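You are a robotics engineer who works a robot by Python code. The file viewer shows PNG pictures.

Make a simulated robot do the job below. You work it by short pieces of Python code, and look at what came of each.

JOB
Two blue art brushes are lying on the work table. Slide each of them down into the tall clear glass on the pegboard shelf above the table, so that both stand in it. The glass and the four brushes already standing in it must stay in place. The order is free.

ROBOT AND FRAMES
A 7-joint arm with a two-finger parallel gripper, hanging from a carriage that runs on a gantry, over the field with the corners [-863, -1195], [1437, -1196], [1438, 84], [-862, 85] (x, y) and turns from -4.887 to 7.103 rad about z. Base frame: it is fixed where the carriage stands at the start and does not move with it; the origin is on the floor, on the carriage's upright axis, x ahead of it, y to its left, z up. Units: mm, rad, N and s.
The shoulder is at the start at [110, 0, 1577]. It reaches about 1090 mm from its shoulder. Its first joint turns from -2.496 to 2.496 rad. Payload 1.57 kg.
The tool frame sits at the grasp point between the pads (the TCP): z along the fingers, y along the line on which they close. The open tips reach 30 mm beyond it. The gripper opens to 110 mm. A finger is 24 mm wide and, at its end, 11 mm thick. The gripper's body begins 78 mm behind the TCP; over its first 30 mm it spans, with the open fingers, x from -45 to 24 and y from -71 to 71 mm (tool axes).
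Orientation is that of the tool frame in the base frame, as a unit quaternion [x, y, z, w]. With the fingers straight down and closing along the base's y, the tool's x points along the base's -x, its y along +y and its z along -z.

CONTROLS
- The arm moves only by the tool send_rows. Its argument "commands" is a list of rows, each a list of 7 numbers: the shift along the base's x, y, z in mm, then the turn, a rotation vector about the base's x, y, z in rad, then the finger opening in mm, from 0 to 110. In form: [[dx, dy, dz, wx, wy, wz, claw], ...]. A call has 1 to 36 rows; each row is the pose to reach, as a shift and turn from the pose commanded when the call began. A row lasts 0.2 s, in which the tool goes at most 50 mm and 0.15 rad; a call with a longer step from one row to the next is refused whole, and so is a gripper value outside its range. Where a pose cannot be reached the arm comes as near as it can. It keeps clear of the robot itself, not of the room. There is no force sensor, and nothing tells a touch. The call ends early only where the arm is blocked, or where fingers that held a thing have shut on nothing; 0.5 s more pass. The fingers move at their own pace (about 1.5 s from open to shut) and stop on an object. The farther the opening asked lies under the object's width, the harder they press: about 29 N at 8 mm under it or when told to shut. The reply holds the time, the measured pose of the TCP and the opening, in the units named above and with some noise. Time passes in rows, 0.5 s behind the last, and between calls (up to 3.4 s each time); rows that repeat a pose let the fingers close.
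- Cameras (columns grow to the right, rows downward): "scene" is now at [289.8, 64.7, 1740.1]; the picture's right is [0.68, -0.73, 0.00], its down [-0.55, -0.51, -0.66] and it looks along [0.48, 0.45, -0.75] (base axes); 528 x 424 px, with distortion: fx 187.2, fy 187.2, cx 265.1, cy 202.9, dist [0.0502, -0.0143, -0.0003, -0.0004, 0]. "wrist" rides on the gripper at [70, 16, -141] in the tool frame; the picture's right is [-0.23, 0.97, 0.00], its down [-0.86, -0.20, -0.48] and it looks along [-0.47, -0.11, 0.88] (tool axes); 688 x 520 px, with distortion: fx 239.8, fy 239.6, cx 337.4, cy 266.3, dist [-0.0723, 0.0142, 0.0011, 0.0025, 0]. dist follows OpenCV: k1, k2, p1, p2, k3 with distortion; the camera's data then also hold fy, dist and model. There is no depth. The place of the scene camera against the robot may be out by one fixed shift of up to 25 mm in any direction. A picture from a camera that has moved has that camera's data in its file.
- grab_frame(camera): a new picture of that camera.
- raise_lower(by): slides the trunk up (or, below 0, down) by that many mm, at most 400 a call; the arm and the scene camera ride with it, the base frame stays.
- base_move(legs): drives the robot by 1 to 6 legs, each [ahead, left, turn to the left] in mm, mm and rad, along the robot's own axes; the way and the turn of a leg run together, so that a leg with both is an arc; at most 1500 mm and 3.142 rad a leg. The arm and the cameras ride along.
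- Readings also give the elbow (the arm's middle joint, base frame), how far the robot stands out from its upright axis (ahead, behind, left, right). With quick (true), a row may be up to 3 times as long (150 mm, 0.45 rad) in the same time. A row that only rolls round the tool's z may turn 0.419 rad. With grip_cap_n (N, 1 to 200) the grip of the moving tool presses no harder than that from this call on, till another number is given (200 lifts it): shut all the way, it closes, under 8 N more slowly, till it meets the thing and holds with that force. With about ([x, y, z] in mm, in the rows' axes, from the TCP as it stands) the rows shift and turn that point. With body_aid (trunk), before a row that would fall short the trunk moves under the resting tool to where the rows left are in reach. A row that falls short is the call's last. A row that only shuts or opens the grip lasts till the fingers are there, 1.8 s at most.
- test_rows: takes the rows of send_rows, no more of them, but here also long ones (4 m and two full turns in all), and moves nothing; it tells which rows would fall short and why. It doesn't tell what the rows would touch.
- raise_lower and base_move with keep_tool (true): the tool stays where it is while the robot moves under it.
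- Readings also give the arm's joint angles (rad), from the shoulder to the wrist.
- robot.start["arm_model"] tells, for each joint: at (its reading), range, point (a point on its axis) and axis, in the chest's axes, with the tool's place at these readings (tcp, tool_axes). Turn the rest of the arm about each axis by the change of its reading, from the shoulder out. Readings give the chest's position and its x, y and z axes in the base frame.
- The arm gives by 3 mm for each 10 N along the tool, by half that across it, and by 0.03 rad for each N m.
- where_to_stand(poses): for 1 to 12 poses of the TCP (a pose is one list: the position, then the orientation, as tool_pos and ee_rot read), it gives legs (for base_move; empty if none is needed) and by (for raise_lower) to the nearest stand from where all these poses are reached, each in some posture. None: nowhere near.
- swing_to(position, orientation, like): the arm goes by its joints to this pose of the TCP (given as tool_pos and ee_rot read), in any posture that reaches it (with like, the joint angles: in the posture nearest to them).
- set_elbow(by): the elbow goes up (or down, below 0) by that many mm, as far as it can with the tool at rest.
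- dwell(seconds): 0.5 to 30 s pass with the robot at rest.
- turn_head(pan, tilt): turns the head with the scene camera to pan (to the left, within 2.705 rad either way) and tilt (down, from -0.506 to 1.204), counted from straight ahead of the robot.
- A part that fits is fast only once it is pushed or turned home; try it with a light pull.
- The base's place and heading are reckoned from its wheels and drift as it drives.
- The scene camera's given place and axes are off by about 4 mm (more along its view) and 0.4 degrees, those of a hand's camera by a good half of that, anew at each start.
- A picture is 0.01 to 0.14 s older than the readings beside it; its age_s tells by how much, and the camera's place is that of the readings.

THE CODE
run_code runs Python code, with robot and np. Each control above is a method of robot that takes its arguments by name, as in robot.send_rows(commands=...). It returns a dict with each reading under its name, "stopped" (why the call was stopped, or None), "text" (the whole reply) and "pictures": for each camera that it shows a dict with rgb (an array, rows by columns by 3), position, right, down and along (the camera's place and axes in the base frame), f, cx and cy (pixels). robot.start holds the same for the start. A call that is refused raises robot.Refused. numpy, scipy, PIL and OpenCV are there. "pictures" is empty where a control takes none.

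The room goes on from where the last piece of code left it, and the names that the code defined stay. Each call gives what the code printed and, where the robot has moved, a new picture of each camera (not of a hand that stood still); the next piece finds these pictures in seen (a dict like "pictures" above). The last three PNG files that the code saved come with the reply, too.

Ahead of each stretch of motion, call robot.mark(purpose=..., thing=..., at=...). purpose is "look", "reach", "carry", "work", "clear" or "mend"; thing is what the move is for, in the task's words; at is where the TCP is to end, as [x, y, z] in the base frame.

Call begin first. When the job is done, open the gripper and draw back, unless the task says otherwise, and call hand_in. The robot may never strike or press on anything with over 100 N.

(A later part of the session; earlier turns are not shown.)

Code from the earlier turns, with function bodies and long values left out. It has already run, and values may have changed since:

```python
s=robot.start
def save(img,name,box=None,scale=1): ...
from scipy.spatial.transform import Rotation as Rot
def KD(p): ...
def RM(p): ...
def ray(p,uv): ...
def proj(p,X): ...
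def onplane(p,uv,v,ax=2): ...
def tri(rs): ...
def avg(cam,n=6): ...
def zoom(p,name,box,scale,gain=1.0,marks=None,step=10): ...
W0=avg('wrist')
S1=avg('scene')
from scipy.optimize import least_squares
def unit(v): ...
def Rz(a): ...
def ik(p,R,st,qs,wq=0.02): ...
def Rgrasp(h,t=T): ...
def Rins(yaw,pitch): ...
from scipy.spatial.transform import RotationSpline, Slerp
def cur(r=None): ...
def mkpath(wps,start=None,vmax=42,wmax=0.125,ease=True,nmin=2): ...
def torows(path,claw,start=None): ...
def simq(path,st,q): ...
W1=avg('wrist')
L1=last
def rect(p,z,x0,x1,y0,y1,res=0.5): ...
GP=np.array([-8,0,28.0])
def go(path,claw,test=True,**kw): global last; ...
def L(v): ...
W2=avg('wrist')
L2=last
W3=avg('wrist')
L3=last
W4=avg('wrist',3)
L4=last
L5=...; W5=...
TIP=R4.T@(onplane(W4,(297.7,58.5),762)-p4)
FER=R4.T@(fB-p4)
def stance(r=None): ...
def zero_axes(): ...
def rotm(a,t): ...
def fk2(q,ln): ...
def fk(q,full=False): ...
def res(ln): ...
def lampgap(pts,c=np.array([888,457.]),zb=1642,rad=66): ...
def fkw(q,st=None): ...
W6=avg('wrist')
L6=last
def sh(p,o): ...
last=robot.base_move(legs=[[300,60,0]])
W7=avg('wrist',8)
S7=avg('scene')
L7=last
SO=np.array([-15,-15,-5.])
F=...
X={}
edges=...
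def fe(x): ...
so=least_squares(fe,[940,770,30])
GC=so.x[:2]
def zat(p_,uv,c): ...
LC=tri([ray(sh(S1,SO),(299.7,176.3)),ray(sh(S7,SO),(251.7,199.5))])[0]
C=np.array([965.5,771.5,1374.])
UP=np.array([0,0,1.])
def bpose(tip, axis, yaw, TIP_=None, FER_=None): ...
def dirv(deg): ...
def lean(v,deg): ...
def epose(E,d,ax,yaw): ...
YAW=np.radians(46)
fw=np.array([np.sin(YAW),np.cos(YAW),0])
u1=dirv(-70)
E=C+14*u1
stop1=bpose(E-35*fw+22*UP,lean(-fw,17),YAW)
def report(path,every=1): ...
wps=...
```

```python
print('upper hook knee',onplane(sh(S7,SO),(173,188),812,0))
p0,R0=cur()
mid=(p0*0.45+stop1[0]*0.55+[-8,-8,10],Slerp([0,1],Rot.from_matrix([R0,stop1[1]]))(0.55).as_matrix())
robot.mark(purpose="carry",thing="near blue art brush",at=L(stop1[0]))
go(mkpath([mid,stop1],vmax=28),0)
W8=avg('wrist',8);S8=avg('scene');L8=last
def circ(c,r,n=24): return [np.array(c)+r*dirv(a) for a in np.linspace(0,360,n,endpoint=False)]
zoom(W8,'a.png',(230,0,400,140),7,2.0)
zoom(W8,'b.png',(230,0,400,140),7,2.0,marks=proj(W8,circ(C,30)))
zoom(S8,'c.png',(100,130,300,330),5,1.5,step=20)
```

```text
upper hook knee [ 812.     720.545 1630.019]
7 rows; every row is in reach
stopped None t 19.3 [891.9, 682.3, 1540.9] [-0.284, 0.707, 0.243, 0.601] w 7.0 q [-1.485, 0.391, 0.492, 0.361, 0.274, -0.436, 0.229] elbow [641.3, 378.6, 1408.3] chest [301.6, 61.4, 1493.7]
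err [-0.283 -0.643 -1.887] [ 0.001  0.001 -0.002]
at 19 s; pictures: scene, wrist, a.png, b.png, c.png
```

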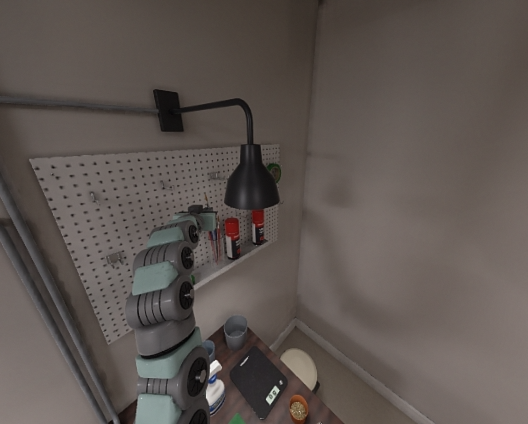

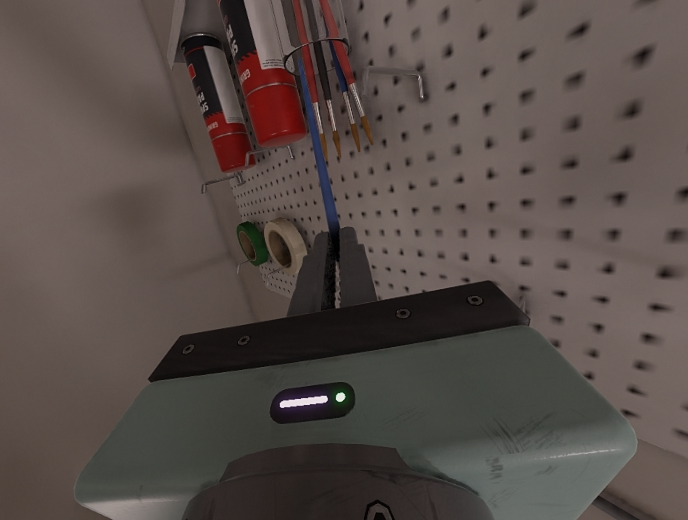

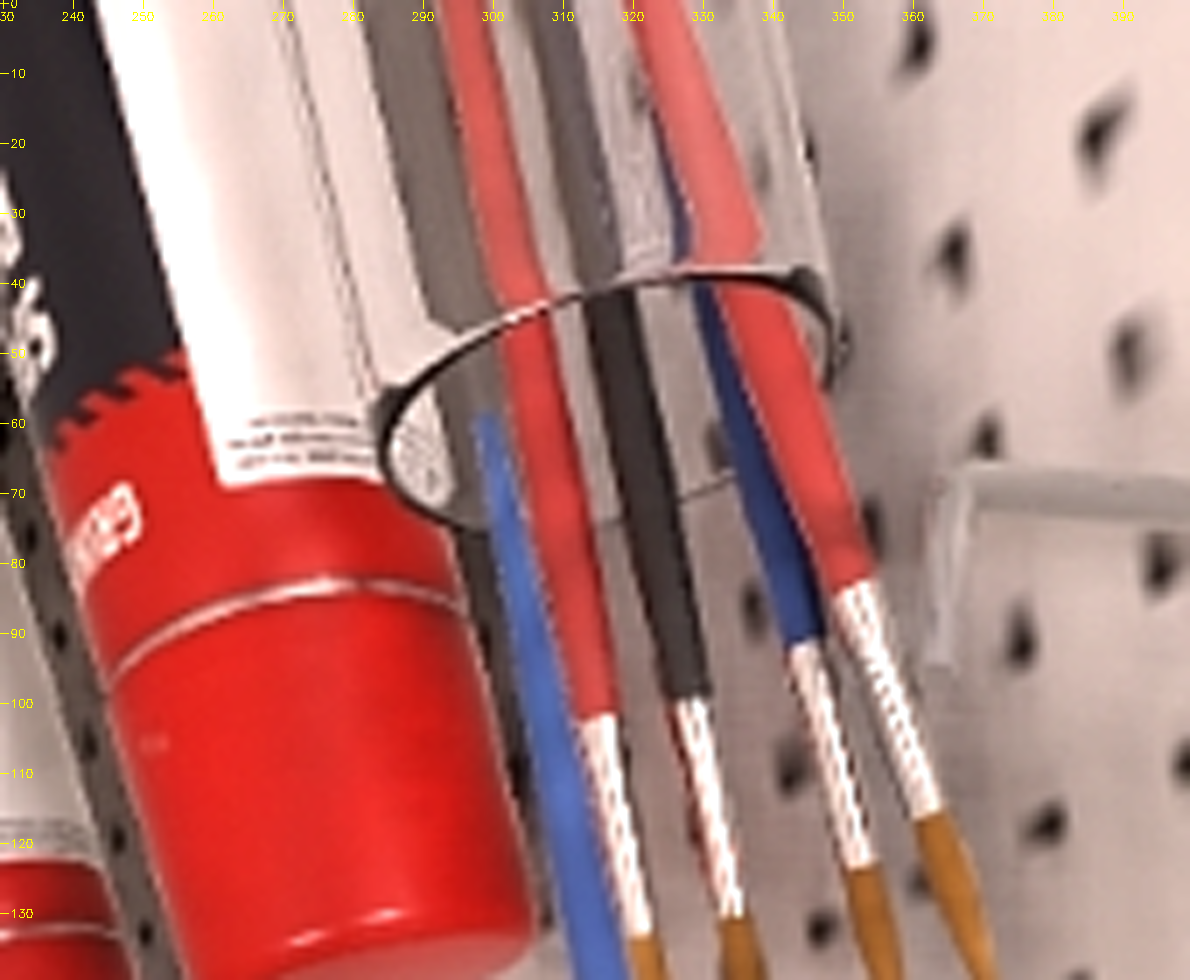

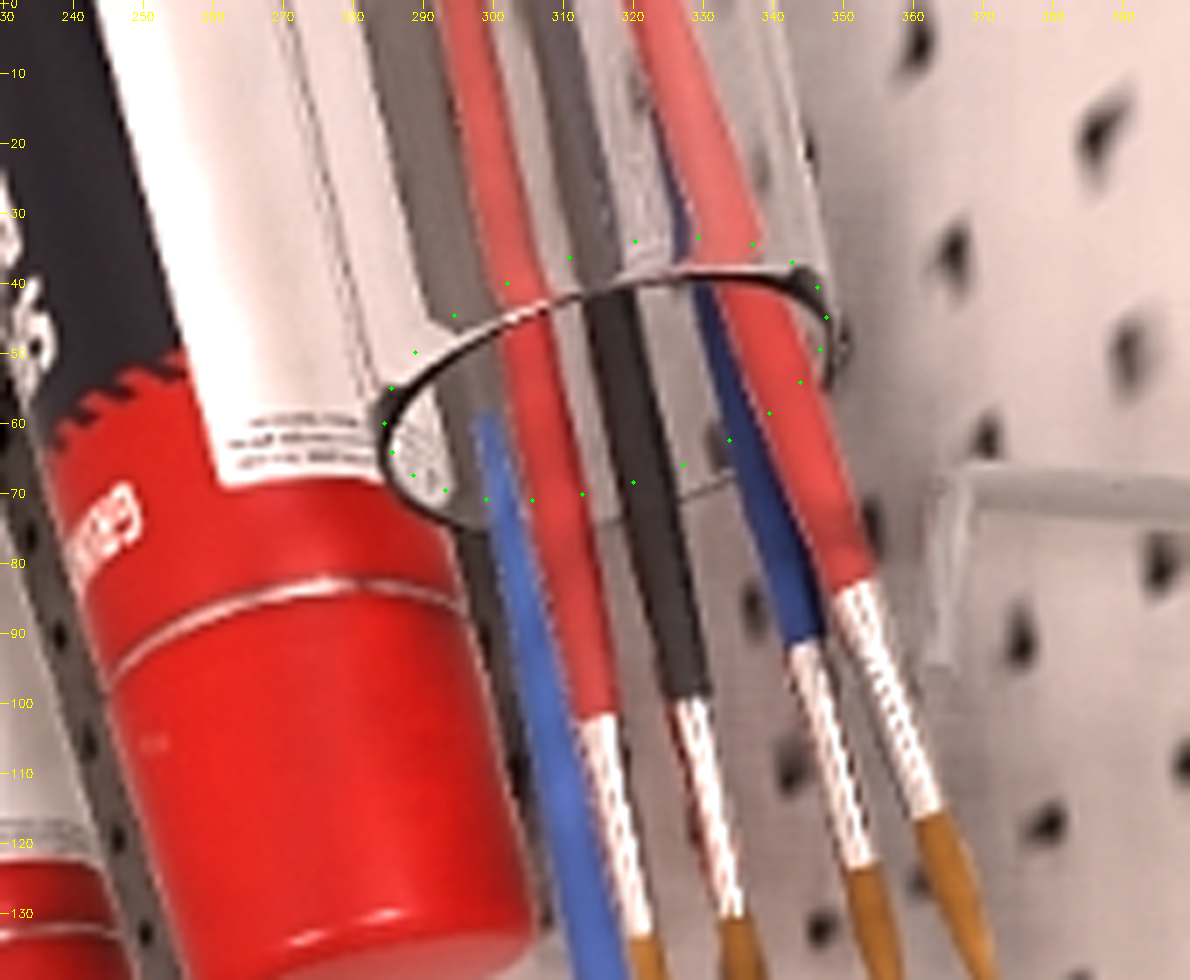

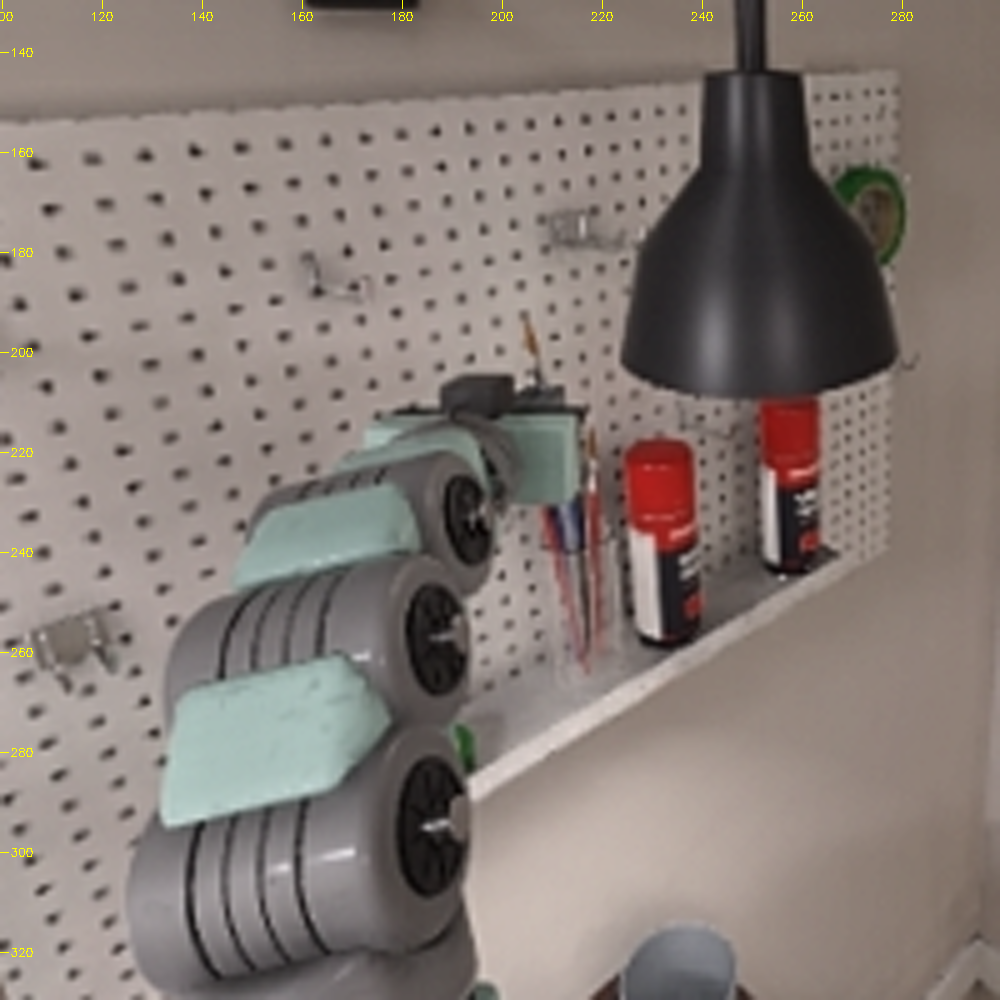

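```python
obs={'red1 fer':((276.2,207.3),(342,189.7),(351.5,83)),'blue fer':((274.6,209),(337.2,193),(344.3,91.5)),'red2 fer':((263.4,211.3),(316.8,197.4),(314.5,101.7)),
'red1 br':((281.3,218),(350.5,210),(362.5,115.8)),'blue br':((278.5,219.3),(343,212),(352.7,123.3)),'red2 br':((267,222.8),(321.3,216.3),(321.2,133)),'black fer':((268.3,210.3),None,(327.7,99.3)),
'hook knee':((277.5,214),(353,200.5),(366.5,68.5))}
Ws=[W6,W7,W8]
for k,v in obs.items():
    if v[1]: print(k,tri([ray(W7,v[1]),ray(W8,v[2])]))
rim=[(284.2,64),(286,58.5),(292,51.5),(298,47.3),(305,43.8),(311,41.6),(322,39.1),(328,38.5),(337,38.7),(343,40.2),(347.2,43.8),(348.6,48),(347.7,54),(334,68),(328,70.6),(316,74),(297.5,74.6),(291,73),(286.5,69.5)]
def pert(p,x):
    q=dict(p);R=Rot.from_rotvec(x[3:6]).as_matrix();q['position']=p['position']+x[:3]
    for k in ('right','down','along'): q[k]=R@p[k]
    return q
keys=list(obs)
def fb(x):
    cams=[pert(W,x[6*i:6*i+6]) for i,W in enumerate(Ws)];c=x[18:21];r=x[21];Xs=x[22:].reshape(-1,3)
    o=[x[0:3]/[4,4,1.5],x[3:6]/.004,x[6:9]/1.,x[9:12]/.004,x[12:15]/.3,x[15:18]/.003]
    for k,X_ in zip(keys,Xs):
        for cm,uv in zip(cams,obs[k]):
            if uv: o.append((proj(cm,X_)[0]-uv)/.5)
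    ring=proj(cams[2],circ(c,r,360))
    for uv in rim:
        i=np.argmin(np.linalg.norm(ring-uv,axis=1));t=unit(ring[(i+1)%360]-ring[i-1]);d=uv-ring[i];o.append([(t[0]*d[1]-t[1]*d[0])/.5])
    for p_,uv,sg in edges:
        if uv[1]>(140 if p_ is W7 else 180):
            cc,d=ray(cams[0] if p_ is W6 else cams[1],uv);n=unit([-d[1],d[0]]);o.append([((cc[:2]-c[:2])@n-sg*r)/1.2])
    o.append([(zat(cams[1],(297.5,179),c[:2])-c[2])/.8,(zat(cams[1],(339.8,169.5),c[:2])-c[2])/.8])
    return np.concatenate(o)
x0=np.r_[np.zeros(18),C,30,np.concatenate([tri([ray(W,u) for W,u in zip(Ws,obs[k]) if u])[0] for k in keys])]
so=least_squares(fb,x0,x_scale=np.r_[np.tile([1,1,1,.003,.003,.003],3),np.ones(len(x0)-18)])
print(so.cost,so.x[:18].reshape(3,6),so.x[18:22]);print(dict(zip(keys,so.x[22:].reshape(-1,3).round(1))))
pc,Rc=cur();print('tip',pc+Rc@TIP,proj(W8,pc+Rc@TIP))
print('upper hook',tri([ray(W8,(526,296)),ray(sh(S8,SO),(173,184))]))
zoom(W8,'a.png',(480,270,580,350),8,2.0)
```

```text
red1 fer (array([ 951.09 ,  795.647, 1403.221]), [0.1359553743757839, 0.13595537437600738])
blue fer (array([ 962.683,  795.929, 1406.144]), [0.09231700405525718, 0.09231700405510936])
red2 fer (array([ 991.17 ,  778.638, 1405.239]), [0.2348654549595173, 0.2348654549596767])
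red1 br (array([ 945.91 ,  797.739, 1434.918]), [0.6419102604086407, 0.6419102604088963])
blue br (array([ 963.71 ,  800.252, 1436.331]), [0.023230491666716476, 0.023230491666722905])
red2 br (array([ 995.489,  781.929, 1435.653]), [0.11614578733928059, 0.1161457873393454])
hook knee (array([ 896.459,  752.038, 1419.985]), [0.30619667633299996, 0.30619667633288333])
29.918247645022856 [[ 1.396 -2.973  0.118  0.003 -0.     0.003]
 [ 0.368  0.26  -0.584 -0.001 -0.001 -0.001]
 [-0.041 -0.007  0.048 -0.002  0.001 -0.002]] [ 971.064  775.528 1374.322   31.48 ]
{'red1 fer': array([ 951.3,  795.2, 1402.8]), 'blue fer': array([ 963.1,  795.7, 1405.7]), 'red2 fer': array([ 991.5,  778.3, 1404.8]), 'red1 br': array([ 947.9,  798.9, 1434. ]), 'blue br': array([ 964.6,  800.4, 1435.6]), 'red2 br': array([ 995. ,  780.8, 1435.4]), 'black fer': array([ 981.4,  788.1, 1406.1]), 'hook knee': array([ 899.5,  755.6, 1418.4])}
tip [ 944.852  733.415 1394.131] [[299.819  61.455]]
upper hook (array([ 830.892,  809.399, 1620.488]), [16.227402817972806, 16.22740281797269])
at 19 s; pictures: a.png
```

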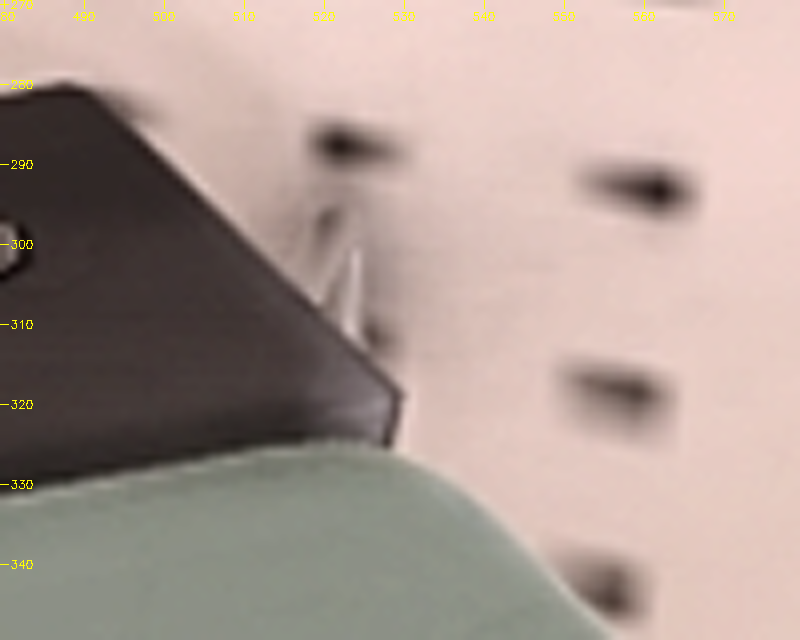

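```python
def fb(x):
    cams=[pert(W,x[6*i:6*i+6]) for i,W in enumerate(Ws)];c=x[18:21];r=x[21];Xs=x[22:].reshape(-1,3)
    o=[x[0:3]/[4,4,1.5],x[3:6]/.004,x[6:9]/1.,x[9:12]/.004,x[12:15]/.3,x[15:18]/.003]
    for k,X_ in zip(keys,Xs):
        for cm,uv in zip(cams,obs[k]):
            if uv: o.append((proj(cm,X_)[0]-uv)/.5)
    ring=proj(cams[2],circ(c,r,360))
    for uv in rim:
        i=np.argmin(np.linalg.norm(ring-uv,axis=1));t=unit(ring[(i+1)%360]-ring[i-1]);d=uv-ring[i];o.append([(t[0]*d[1]-t[1]*d[0])/.5])
    for p_,uv,sg in edges:
        if uv[1]>(140 if p_ is W7 else 180):
            cc,d=ray(cams[0] if p_ is W6 else cams[1],uv);n=unit([-d[1],d[0]]);o.append([((cc[:2]-c[:2])@n-sg*r)/1.2])
    for ci,uv in [(1,(312,175.7)),(1,(334.5,170.5)),(0,(265,198.4)),(0,(272,196.5))]:
        cc,d=ray(cams[ci],uv);dh=np.linalg.norm(d[:2]);u=d[:2]/dh;a=(c[:2]-cc[:2])@u;b=np.cross(u,c[:2]-cc[:2])
        o.append([(cc[2]+d[2]/dh*(a-np.sqrt(max(r*r-b*b,1)))-c[2])/.8])
    return np.concatenate(o)
obs['hook knee']=(None,(353,200.5),(366.5,68.5))
so=least_squares(fb,x0,x_scale=np.r_[np.tile([1,1,1,.003,.003,.003],3),np.ones(len(x0)-18)])
print(so.cost,so.x[:18].reshape(3,6),so.x[18:22]);print(dict(zip(keys,so.x[22:].reshape(-1,3).round(1))))
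g=robot.grab_frame(camera='wrist');print(g['text'])
def toolfromcam(W):
    R=RM(W)@RCT.T;U,_,V=np.linalg.svd(R);R=U@V;return W['position']-R@PCT,R
for W,l_ in [(W0,s),(W1,L1),(W2,L2),(W3,L3),(W4,L4),(W5,L5),(W6,L6),(W7,L7),(W8,L8)]:
    p_,R_=cur(l_);print(R_.T@(W['position']-p_),(R_.T@RM(W))[:,2])
```

```text
9.712170566007092 [[-0.851 -0.683  0.343  0.001 -0.001 -0.   ]
 [ 0.346  0.084 -0.193 -0.     0.001  0.   ]
 [-0.026 -0.004  0.004 -0.001 -0.001 -0.   ]] [ 967.906  773.212 1376.43    31.064]
{'red1 fer': array([ 951.7,  796.3, 1402.8]), 'blue fer': array([ 963.6,  796.9, 1405.7]), 'red2 fer': array([ 992.2,  779.5, 1404.8]), 'red1 br': array([ 948.4,  800.1, 1434.1]), 'blue br': array([ 965.2,  801.7, 1435.7]), 'red2 br': array([ 995.9,  782.1, 1435.5]), 'black fer': array([ 982. ,  789.4, 1406.1]), 'hook knee': array([ 897.2,  752.6, 1419.5])}
taken
[  70.721   17.8   -139.542] [-0.464 -0.109  0.879]
[  68.318   17.07  -139.733] [-0.464 -0.109  0.879]
[  70.222   17.29  -138.602] [-0.467 -0.108  0.878]
[  69.448   17.664 -139.583] [-0.469 -0.11   0.877]
[  69.448   17.664 -139.583] [-0.469 -0.11   0.877]
[  69.449   19.175 -138.813] [-0.467 -0.107  0.878]
[  70.408   16.124 -139.103] [-0.465 -0.11   0.878]
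[  70.83    16.541 -140.519] [-0.465 -0.108  0.879]
[  70.823   16.435 -139.086] [-0.465 -0.109  0.878]
at 19 s; pictures: none, as the robot has not moved
```

```python
C=np.array([967.7,773.0,1376.5]);u1=dirv(-70);E=C+13*u1
Y=np.radians
wps=[epose(E-2*fw,-9,lean(-fw,15),Y(45)),epose(E,35,lean(-fw*3+u1,12),Y(43))]
path=mkpath(wps,vmax=18)
report(path,2)
robot.mark(purpose="carry",thing="near blue art brush",at=L(wps[-1][0]))
go(path,0)
W9=avg('wrist',8);S9=avg('scene');L9=last
pc,Rc=cur();print('tip',pc+Rc@TIP)
zoom(W9,'a.png',(230,0,410,190),6,2.0,marks=proj(W9,circ(C,31,12)))
zoom(S9,'c.png',(170,180,270,290),9,1.5)
```

```text
[ 896.  687. 1541.] tip [ 949.  738. 1394.] [-1.29  0.4   0.32  0.39  0.11 -0.46  0.19] 0.0 lamp 122 corner [ 788.  691. 1579.]
[ 917.  707. 1536.] tip [ 966.  756. 1387.] [-1.21  0.42  0.23  0.35  0.02 -0.44  0.12] 0.0 lamp 117 corner [ 809.  711. 1576.]
[ 935.  718. 1513.] tip [ 975.  766. 1361.] [-1.14  0.43  0.18  0.33  0.05 -0.43  0.11] 0.0 lamp 114 corner [ 829.  719. 1558.]
[ 940.  719. 1494.] tip [ 976.  767. 1342.] [-1.11  0.42  0.17  0.33  0.07 -0.42  0.11] 0.0 lamp 119 corner [ 836.  719. 1542.]
7 rows; every row is in reach
stopped None t 21.0 [939.7, 718.6, 1495.7] [-0.3, 0.731, 0.26, 0.555] w 7.0 q [-1.482, 0.447, 0.445, 0.258, 0.288, -0.372, 0.044] elbow [648.4, 403.0, 1424.5] chest [302.2, 59.2, 1491.7]
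err [-0.437 -0.246  1.429] [ 0.002  0.    -0.005]
tip [ 975.713  767.076 1343.021]
at 21 s; pictures: scene, wrist, a.png, c.png
```

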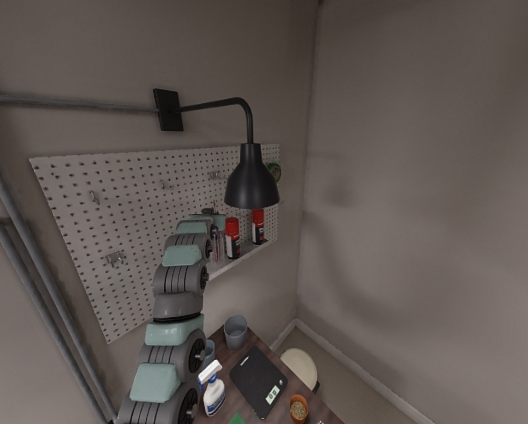

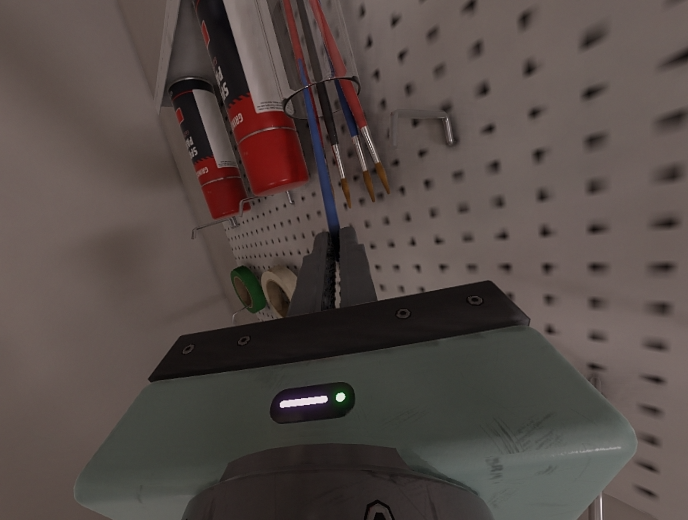

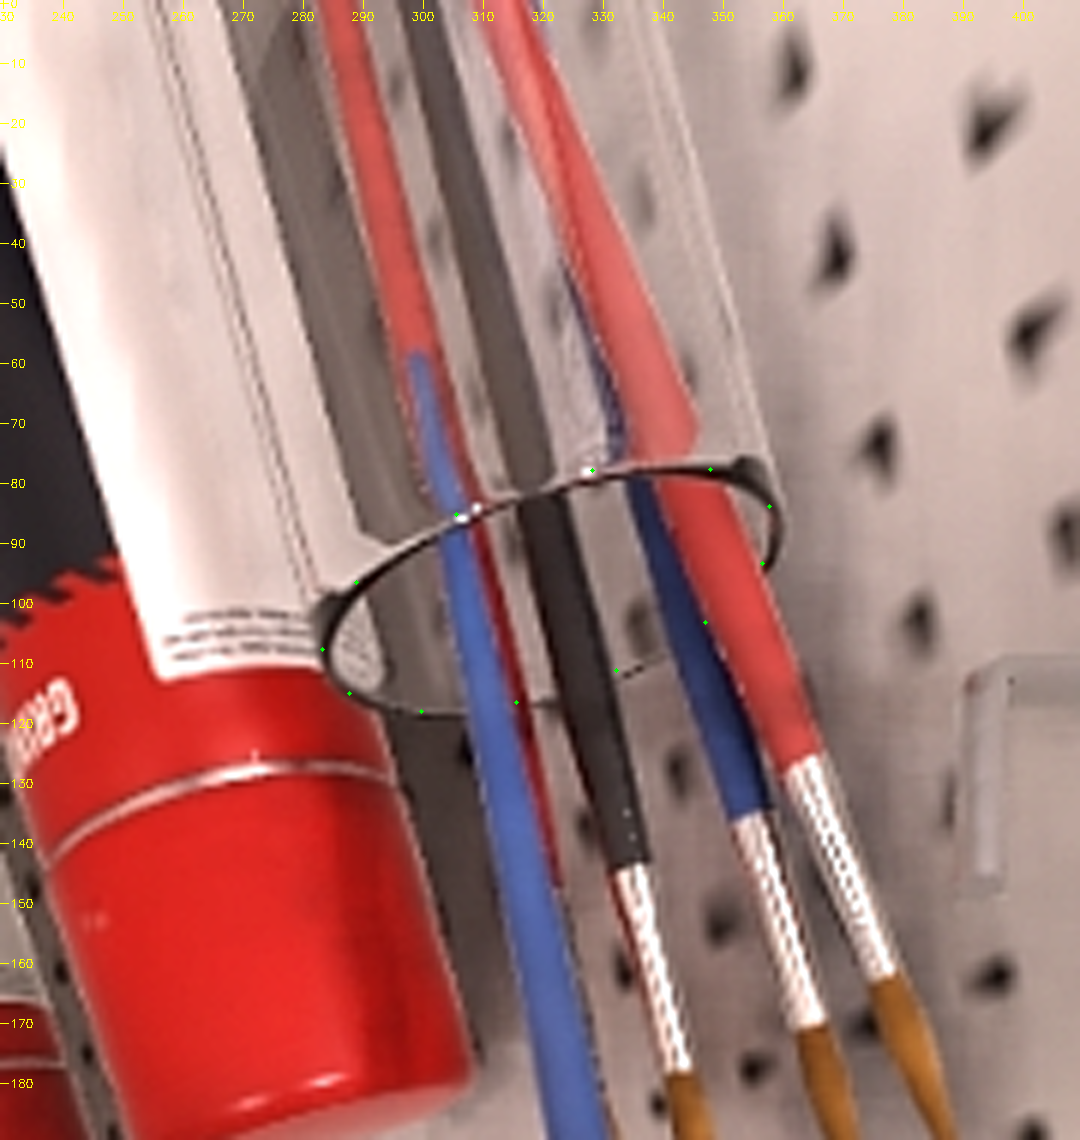

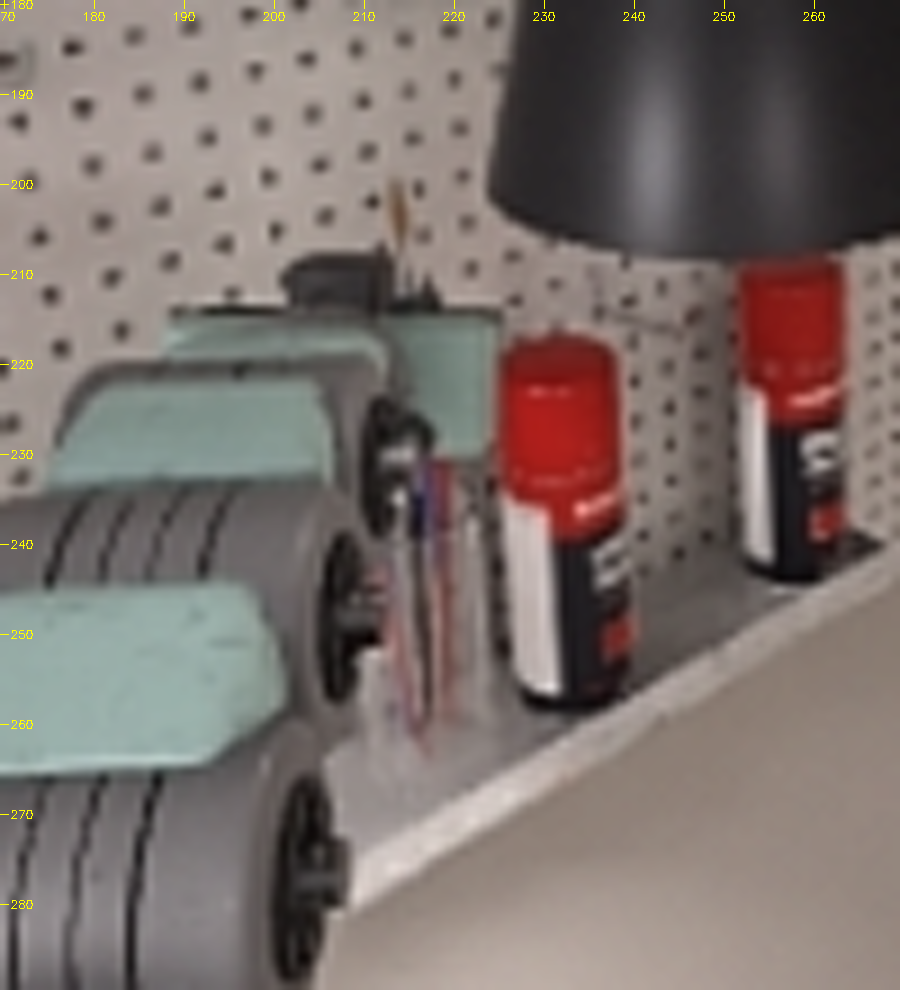

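```python
wps=[epose(C+17*u1,80,lean(-fw+u1,8),Y(41)),epose(C+20*u1,131,lean(u1,6),Y(40))]
path=mkpath(wps,vmax=16)
pf,Rf=wps[-1];print('finger corners',[(pf+Rf@[12,y,30]).round(1) for y in (-15,15)])
robot.mark(purpose="carry",thing="near blue art brush",at=L(pf))
go(path,0)
W10=avg('wrist',8);L10=last
pc,Rc=cur();print('tip',pc+Rc@TIP)
zoom(W10,'a.png',(230,20,430,300),4,2.0,marks=proj(W10,circ(C,31,12)))
```

```text
finger corners [array([ 982.4,  739.6, 1380.9]), array([ 959.5,  758.8, 1383.7])]
8 rows; every row is in reach
stopped None t 23.0 [959.0, 730.2, 1405.7] [-0.33, 0.767, 0.268, 0.481] w 7.0 q [-1.375, 0.445, 0.391, 0.218, 0.387, -0.37, -0.04] elbow [678.3, 403.4, 1400.5] chest [302.2, 59.2, 1491.7]
err [ 1.103 -0.153  0.633] [0.    0.002 0.002]
tip [ 970.507  767.06  1246.117]
at 23 s; pictures: scene, wrist, a.png
```

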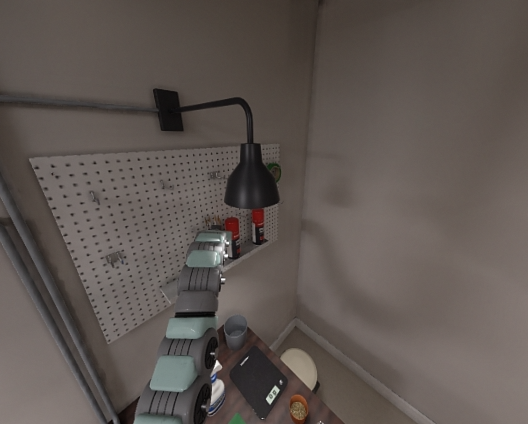

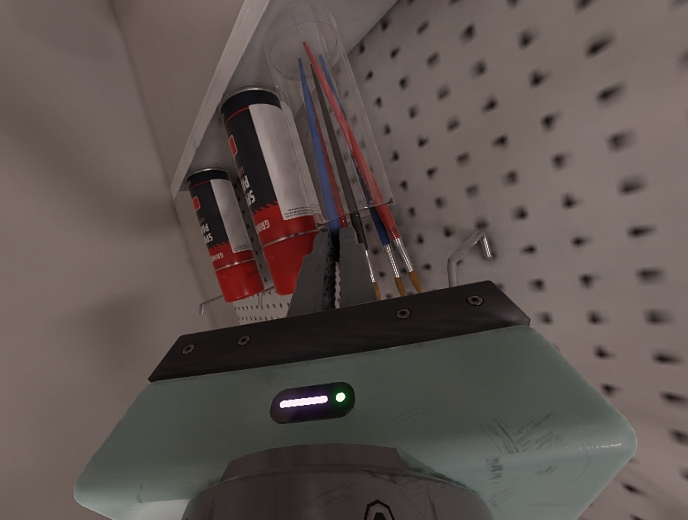

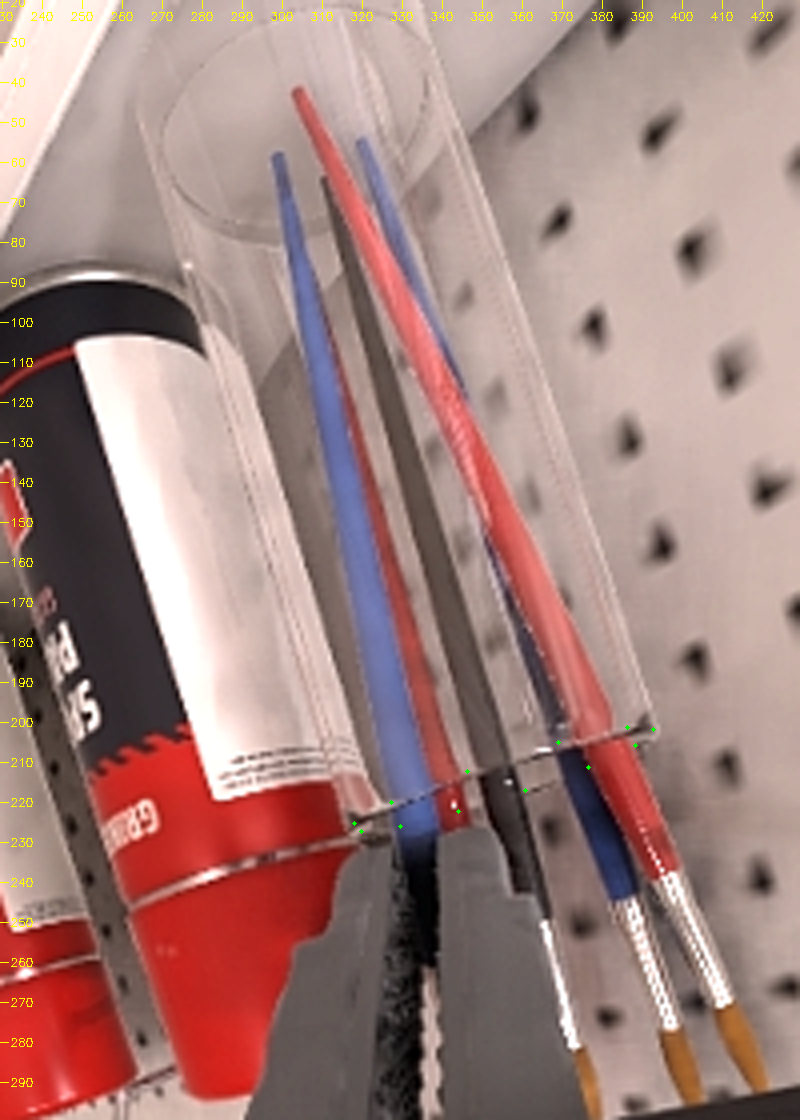

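```python
pc,Rc=cur()
back=pc-Rc[:,2]*35-unit([Rc[0,2],Rc[1,2],0])*25+[0,-12,0]
robot.mark(purpose="clear",thing="near blue art brush",at=L(back))
last=robot.send_rows(commands=[[0,0,0,0,0,0,26]])
print(last['gripper_width'],last['stopped'])
go(mkpath([(pc-Rc[:,2]*25,Rc),(back,Rc)],vmax=22),26)
W11=avg('wrist',6);L11=last
zoom(W11,'a.png',(230,20,430,300),4,2.0,marks=proj(W11,circ(C,31,12)))
```

```text
25.8 None
5 rows; every row is in reach
stopped None t 25.1 [923.5, 674.5, 1418.3] [-0.334, 0.765, 0.269, 0.48] w 25.8 q [-1.374, 0.363, 0.511, 0.332, 0.623, -0.447, 0.164] elbow [688.3, 338.5, 1373.9] chest [302.2, 59.2, 1492.1]
err [-0.621  1.599 -1.185] [-0.002 -0.002  0.009]
at 25 s; pictures: scene, wrist, a.png
```

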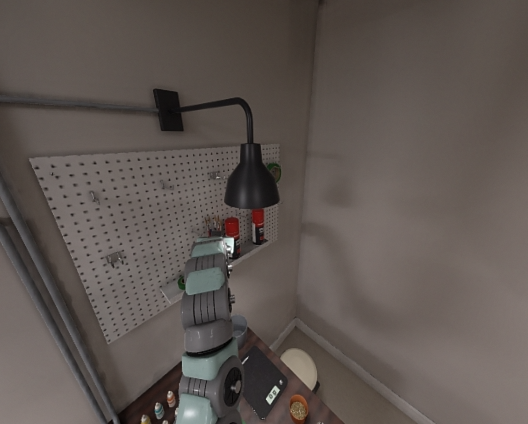

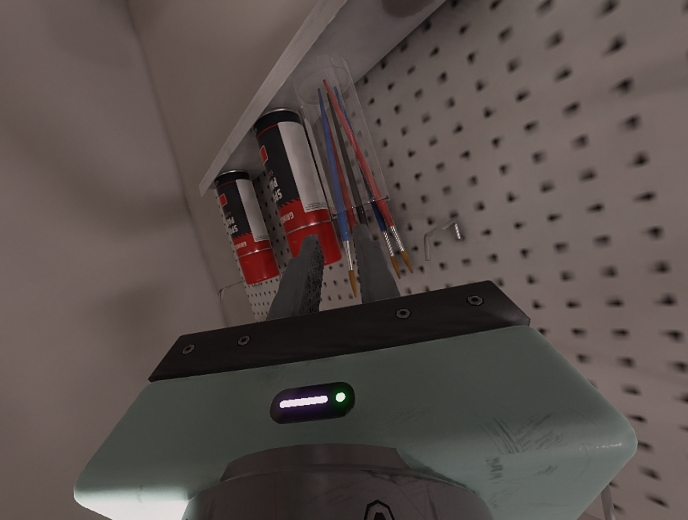

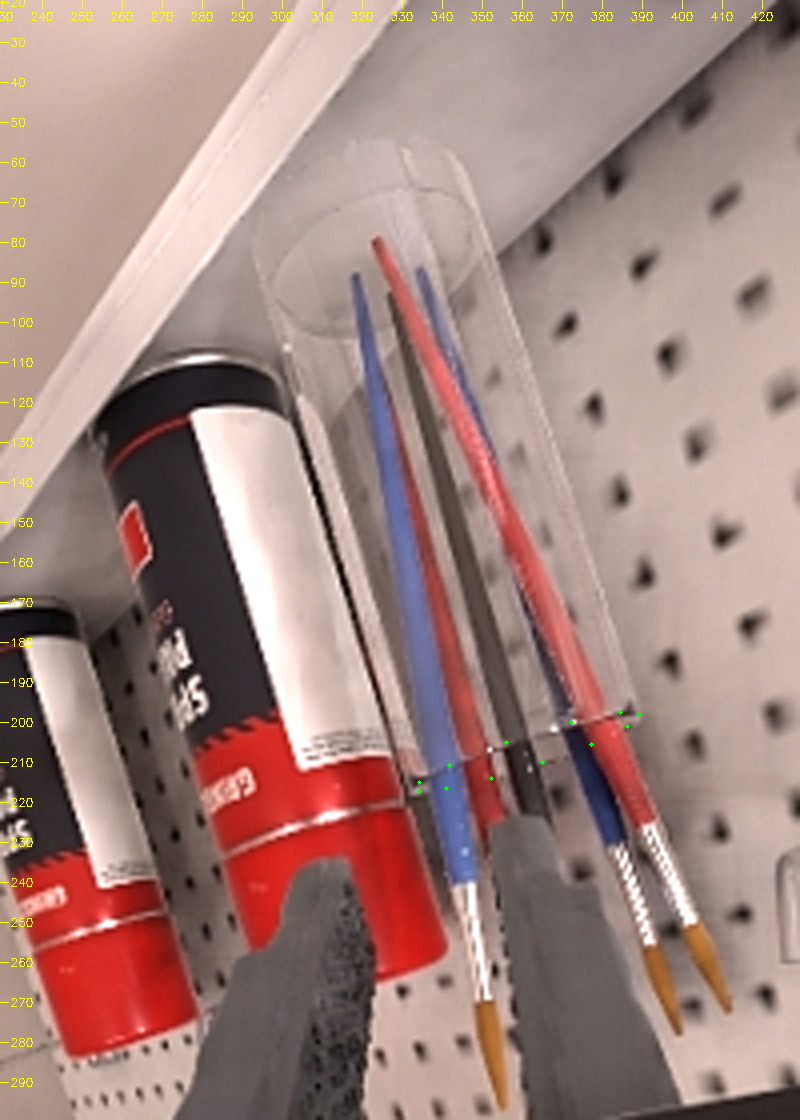

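```python
fA=onplane(W5,(515,128),765);eA=onplane(W0,(543.8,244.3),762);tA=onplane(W5,(454,132.5),765.5)
print(fA,eA,tA,onplane(W5,(686,113),762))
hA=unit([*(eA-np.array([719,175.7,0]))[:2],0]);RA=Rgrasp(hA);gA=np.array([719,175.7,764.5])+6*hA;pA=gA-RA@GP;preA=pA+[0,0,60]
qc=np.array(last['joint angles'])
for j3 in (-0.4,-0.2,0,0.2,0.4):
    for dz in (0,-60):
        q,e,pts=ik(preA+[0,0,dz],RA,stance(),np.array([-0.9-1.5*j3,-0.1,j3,0.52,-0.5+j3,-0.5,-2.0]),0.01);print(q,round(e,4),pts[9].round())
qa,e,pts=ik(preA,RA,stance(),np.array([-0.9,-0.1,0,0.52,-0.5,-0.5,-2.0]),0.01)
wps=[]
for a,d in [(0.2,(-25,-45,0)),(0.4,(-40,-60,25)),(0.6,(-40,-50,45)),(0.8,(-25,-25,45))]:
    p,R,pts=fkw(qc+(qa-qc)*a);wps.append((p+d,R))
wps.append((preA,RA))
path=mkpath(wps,vmax=47,wmax=0.14)
for (p,R),(q,e,pts) in zip(path,simq(path,stance(),qc)): print(p.round(),'cam',(p+R@[70,16,-141]).round(),q.round(2),round(e,3),pts[9].round())
print(robot.test_rows(commands=torows(path,(26,45)))['text'])
print('spray bottle top',tri([ray(sh(S1,SO),(257,307)),ray(sh(S8,SO),(211,369))]))
```

```text
[720.388 174.841 765.   ] [875.506 119.755 762.   ] [663.253 196.564 765.5  ] [872.396 117.589 762.   ]
[-0.653 -0.104 -0.267  0.571 -0.789 -0.507 -2.532] 0.0001 [ 400.  161. 1080.]
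[-0.602 -0.103 -0.15   0.512 -0.605 -0.471 -2.33 ] 0.0 [ 411.  128. 1050.]
[-0.669 -0.105 -0.236  0.573 -0.748 -0.519 -2.493] 0.0001 [ 403.  152. 1076.]
[-0.65  -0.104 -0.097  0.515 -0.528 -0.489 -2.249] 0.0 [ 419.  111. 1046.]
[-0.686 -0.107 -0.2    0.575 -0.697 -0.532 -2.446] 0.0001 [ 407.  141. 1072.]
[-0.705 -0.105 -0.029  0.519 -0.425 -0.508 -2.145] 0.0 [ 431.   90. 1044.]
[-0.703 -0.108 -0.155  0.577 -0.634 -0.547 -2.388] 0.0001 [ 413.  128. 1067.]
[-0.792 -0.11   0.091  0.523 -0.235 -0.532 -1.956] 0.0 [ 458.   58. 1047.]
[-0.767 -0.117  0.367  0.59   0.256 -0.609 -1.631] 0.0001 [ 525.   13. 1099.]
[-0.942 -0.12   0.317  0.52   0.152 -0.544 -1.586] 0.0 [ 521.   18. 1074.]
[ 921.  671. 1405.] cam [ 811.  558. 1399.] [-1.17  0.35  0.35  0.38  0.46 -0.48  0.14] 0.0 [ 696.  343. 1356.]
[ 917.  662. 1378.] cam [ 810.  545. 1375.] [-1.13  0.33  0.32  0.4   0.44 -0.49  0.07] 0.0 [ 695.  336. 1338.]
[ 911.  651. 1345.] cam [ 809.  530. 1347.] [-1.12  0.31  0.33  0.42  0.43 -0.5  -0.02] 0.0 [ 691.  324. 1317.]
[ 904.  638. 1313.] cam [ 807.  513. 1320.] [-1.12  0.28  0.34  0.43  0.43 -0.51 -0.1 ] 0.0 [ 687.  311. 1297.]
[ 897.  623. 1282.] cam [ 804.  496. 1296.] [-1.11  0.25  0.35  0.45  0.42 -0.51 -0.18] 0.0 [ 682.  298. 1278.]
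[ 890.  608. 1252.] cam [ 801.  479. 1273.] [-1.1   0.23  0.35  0.46  0.41 -0.52 -0.26] 0.0 [ 676.  284. 1260.]
[ 882.  592. 1223.] cam [ 799.  461. 1252.] [-1.09  0.2   0.36  0.48  0.4  -0.52 -0.35] 0.0 [ 670.  269. 1244.]
[ 873.  574. 1195.] cam [ 795.  442. 1233.] [-1.08  0.18  0.36  0.49  0.39 -0.53 -0.44] 0.0 [ 664.  253. 1229.]
[ 864.  555. 1167.] cam [ 791.  423. 1216.] [-1.07  0.15  0.37  0.51  0.39 -0.53 -0.53] 0.0 [ 658.  237. 1215.]
[ 855.  534. 1140.] cam [ 787.  404. 1200.] [-1.05  0.13  0.38  0.52  0.38 -0.54 -0.62] 0.0 [ 651.  219. 1202.]
[ 845.  511. 1113.] cam [ 782.  385. 1184.] [-1.03  0.11  0.38  0.54  0.37 -0.55 -0.72] 0.0 [ 644.  202. 1189.]
[ 835.  486. 1086.] cam [ 777.  364. 1169.] [-1.01  0.08  0.38  0.55  0.36 -0.56 -0.82] 0.0 [ 635.  183. 1176.]
[ 824.  458. 1060.] cam [ 771.  343. 1155.] [-0.99  0.06  0.38  0.57  0.34 -0.56 -0.92] 0.0 [ 625.  163. 1165.]
[ 814.  428. 1034.] cam [ 765.  322. 1141.] [-0.96  0.03  0.38  0.58  0.32 -0.57 -1.02] 0.0 [ 614.  144. 1154.]
[ 803.  395. 1008.] cam [ 759.  300. 1127.] [-0.93  0.01  0.38  0.59  0.31 -0.58 -1.13] 0.0 [ 603.  124. 1144.]
[792. 359. 982.] cam [ 753.  277. 1112.] [-0.9  -0.02  0.38  0.6   0.3  -0.59 -1.23] 0.0 [ 591.  103. 1135.]
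[780. 323. 958.] cam [ 747.  254. 1096.] [-0.86 -0.04  0.38  0.6   0.28 -0.6  -1.33] 0.0 [ 578.   84. 1127.]
[767. 287. 932.] cam [ 741.  231. 1078.] [-0.83 -0.06  0.38  0.61  0.29 -0.61 -1.41] 0.0 [ 566.   65. 1120.]
[754. 252. 907.] cam [ 735.  208. 1058.] [-0.8  -0.08  0.38  0.61  0.3  -0.61 -1.47] 0.0 [ 556.   46. 1115.]
[739. 217. 883.] cam [ 728.  185. 1037.] [-0.78 -0.1   0.39  0.6   0.31 -0.61 -1.52] 0.0 [ 545.   29. 1111.]
[727. 189. 863.] cam [ 722.  168. 1020.] [-0.77 -0.11  0.39  0.59  0.31 -0.61 -1.57] 0.0 [ 537.   16. 1107.]
[720. 175. 853.] cam [ 719.  159. 1011.] [-0.77 -0.12  0.39  0.59  0.31 -0.61 -1.59] 0.0 [ 532.   10. 1105.]
every row is in reach
spray bottle top (array([793.359, 587.445, 959.744]), [1.4759135176284053, 1.4759135176282305])
at 25 s; pictures: scene, wrist
```

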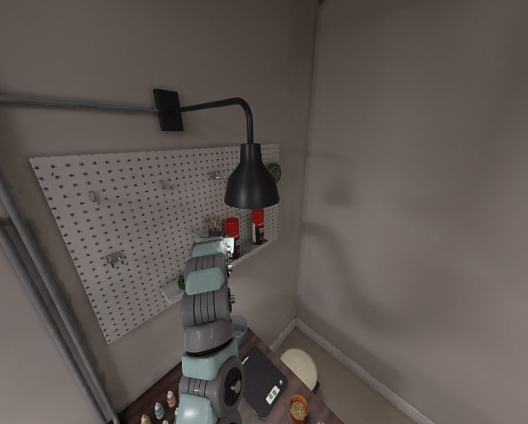

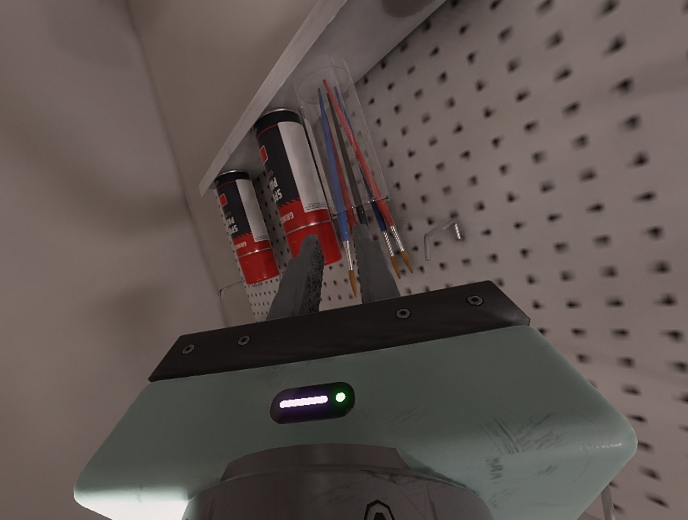

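```python
robot.mark(purpose="reach",thing="second blue art brush",at=L(preA))
go(path,[26]*8+[40]*(len(path)-8),test=False)
W12=avg('wrist',6);L12=last
zoom(W12,'a.png',(250,70,430,310),5,1.6,marks=proj(W12,[eA,fA]))
```

```text
stopped None t 29.9 [720.7, 174.9, 855.0] [0.962, -0.168, 0.214, 0.034] w 40.0 q [-0.775, -0.115, 0.527, 0.588, 0.531, -0.579, -1.41] elbow [558.7, 2.4, 1135.8] chest [302.2, 59.1, 1491.7]
err [ 0.366 -0.323  1.742] [ 0.006 -0.002 -0.001]
at 30 s; pictures: scene, wrist, a.png
```

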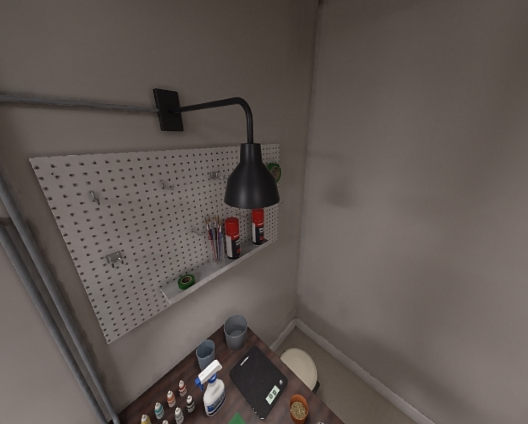

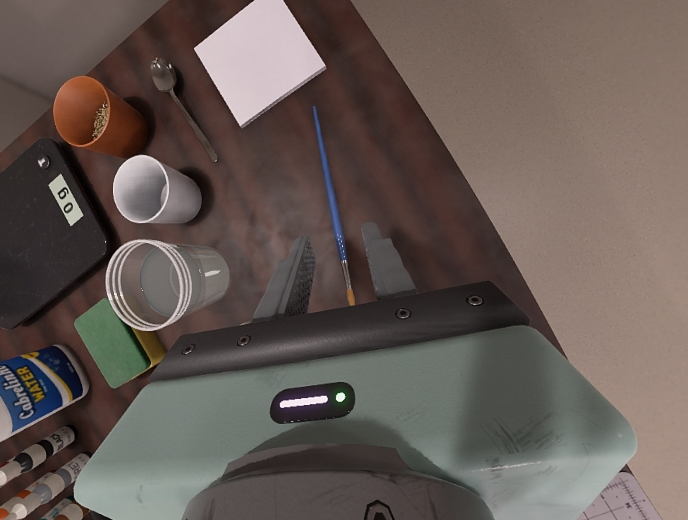

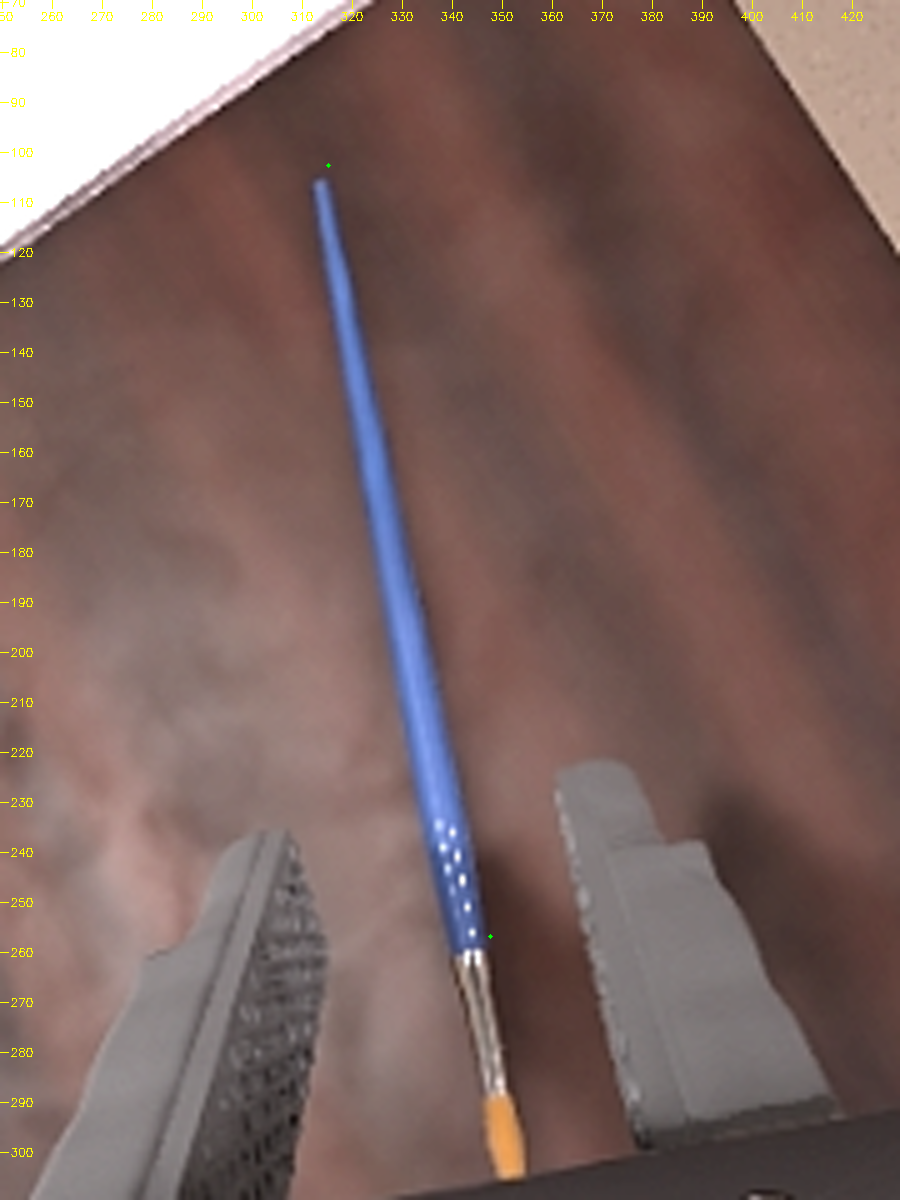

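```python
eA=onplane(W12,(313.4,105.3),762);fA=onplane(W12,(343.6,260),765)
hA=unit([*(eA-fA)[:2],0]);gA=fA+4*hA;gA[2]=764.2;RA=Rgrasp(hA);pA=gA-RA@GP
print(eA,fA,np.linalg.norm(eA-fA),pA)
cmd=path[-1]
def go(path,claw,test=True,**kw):
    global last,cmd
    pm,Rm=cur();st_=((pm+cmd[0])/2,Rm)
    rows=torows(path,claw,st_)
    if test:
        t=robot.test_rows(commands=rows)
        print(len(rows),'rows;',t['text'])
        if 'would fall short: row' in t['text']: return False
    last=robot.send_rows(commands=rows,**kw);cmd=path[-1]
    print('stopped',last['stopped'],'t',last['clock'],last['tool_pos'],last['ee_rot'],'w',last['gripper_width'],'q',last['joint angles'],'elbow',last['elbow'],'chest',last['chest position'])
    p,R=cur();print('err',p-path[-1][0],Rot.from_matrix(R@path[-1][1].T).as_rotvec())
    return True
robot.mark(purpose="reach",thing="second blue art brush",at=L(pA))
go(mkpath([(pA,RA)],vmax=16),(40,30))
W13=avg('wrist',6);L13=last
zoom(W13,'a.png',(230,20,450,320),4,1.6,marks=proj(W13,[eA,fA,gA]),step=20)
```

```text
[874.308 122.802 762.   ] [719.662 180.173 765.   ] 164.97265905465957 [719.115 180.376 792.958]
6 rows; every row is in reach
stopped None t 31.8 [718.9, 179.5, 792.3] [0.961, -0.172, 0.211, 0.04] w 28.9 q [-1.063, -0.127, 0.456, 0.51, 0.405, -0.532, -1.346] elbow [563.6, 17.5, 1101.7] chest [302.2, 59.2, 1491.7]
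err [-0.215 -0.876 -0.658] [-0.003  0.005  0.   ]
at 32 s; pictures: scene, wrist, a.png
```

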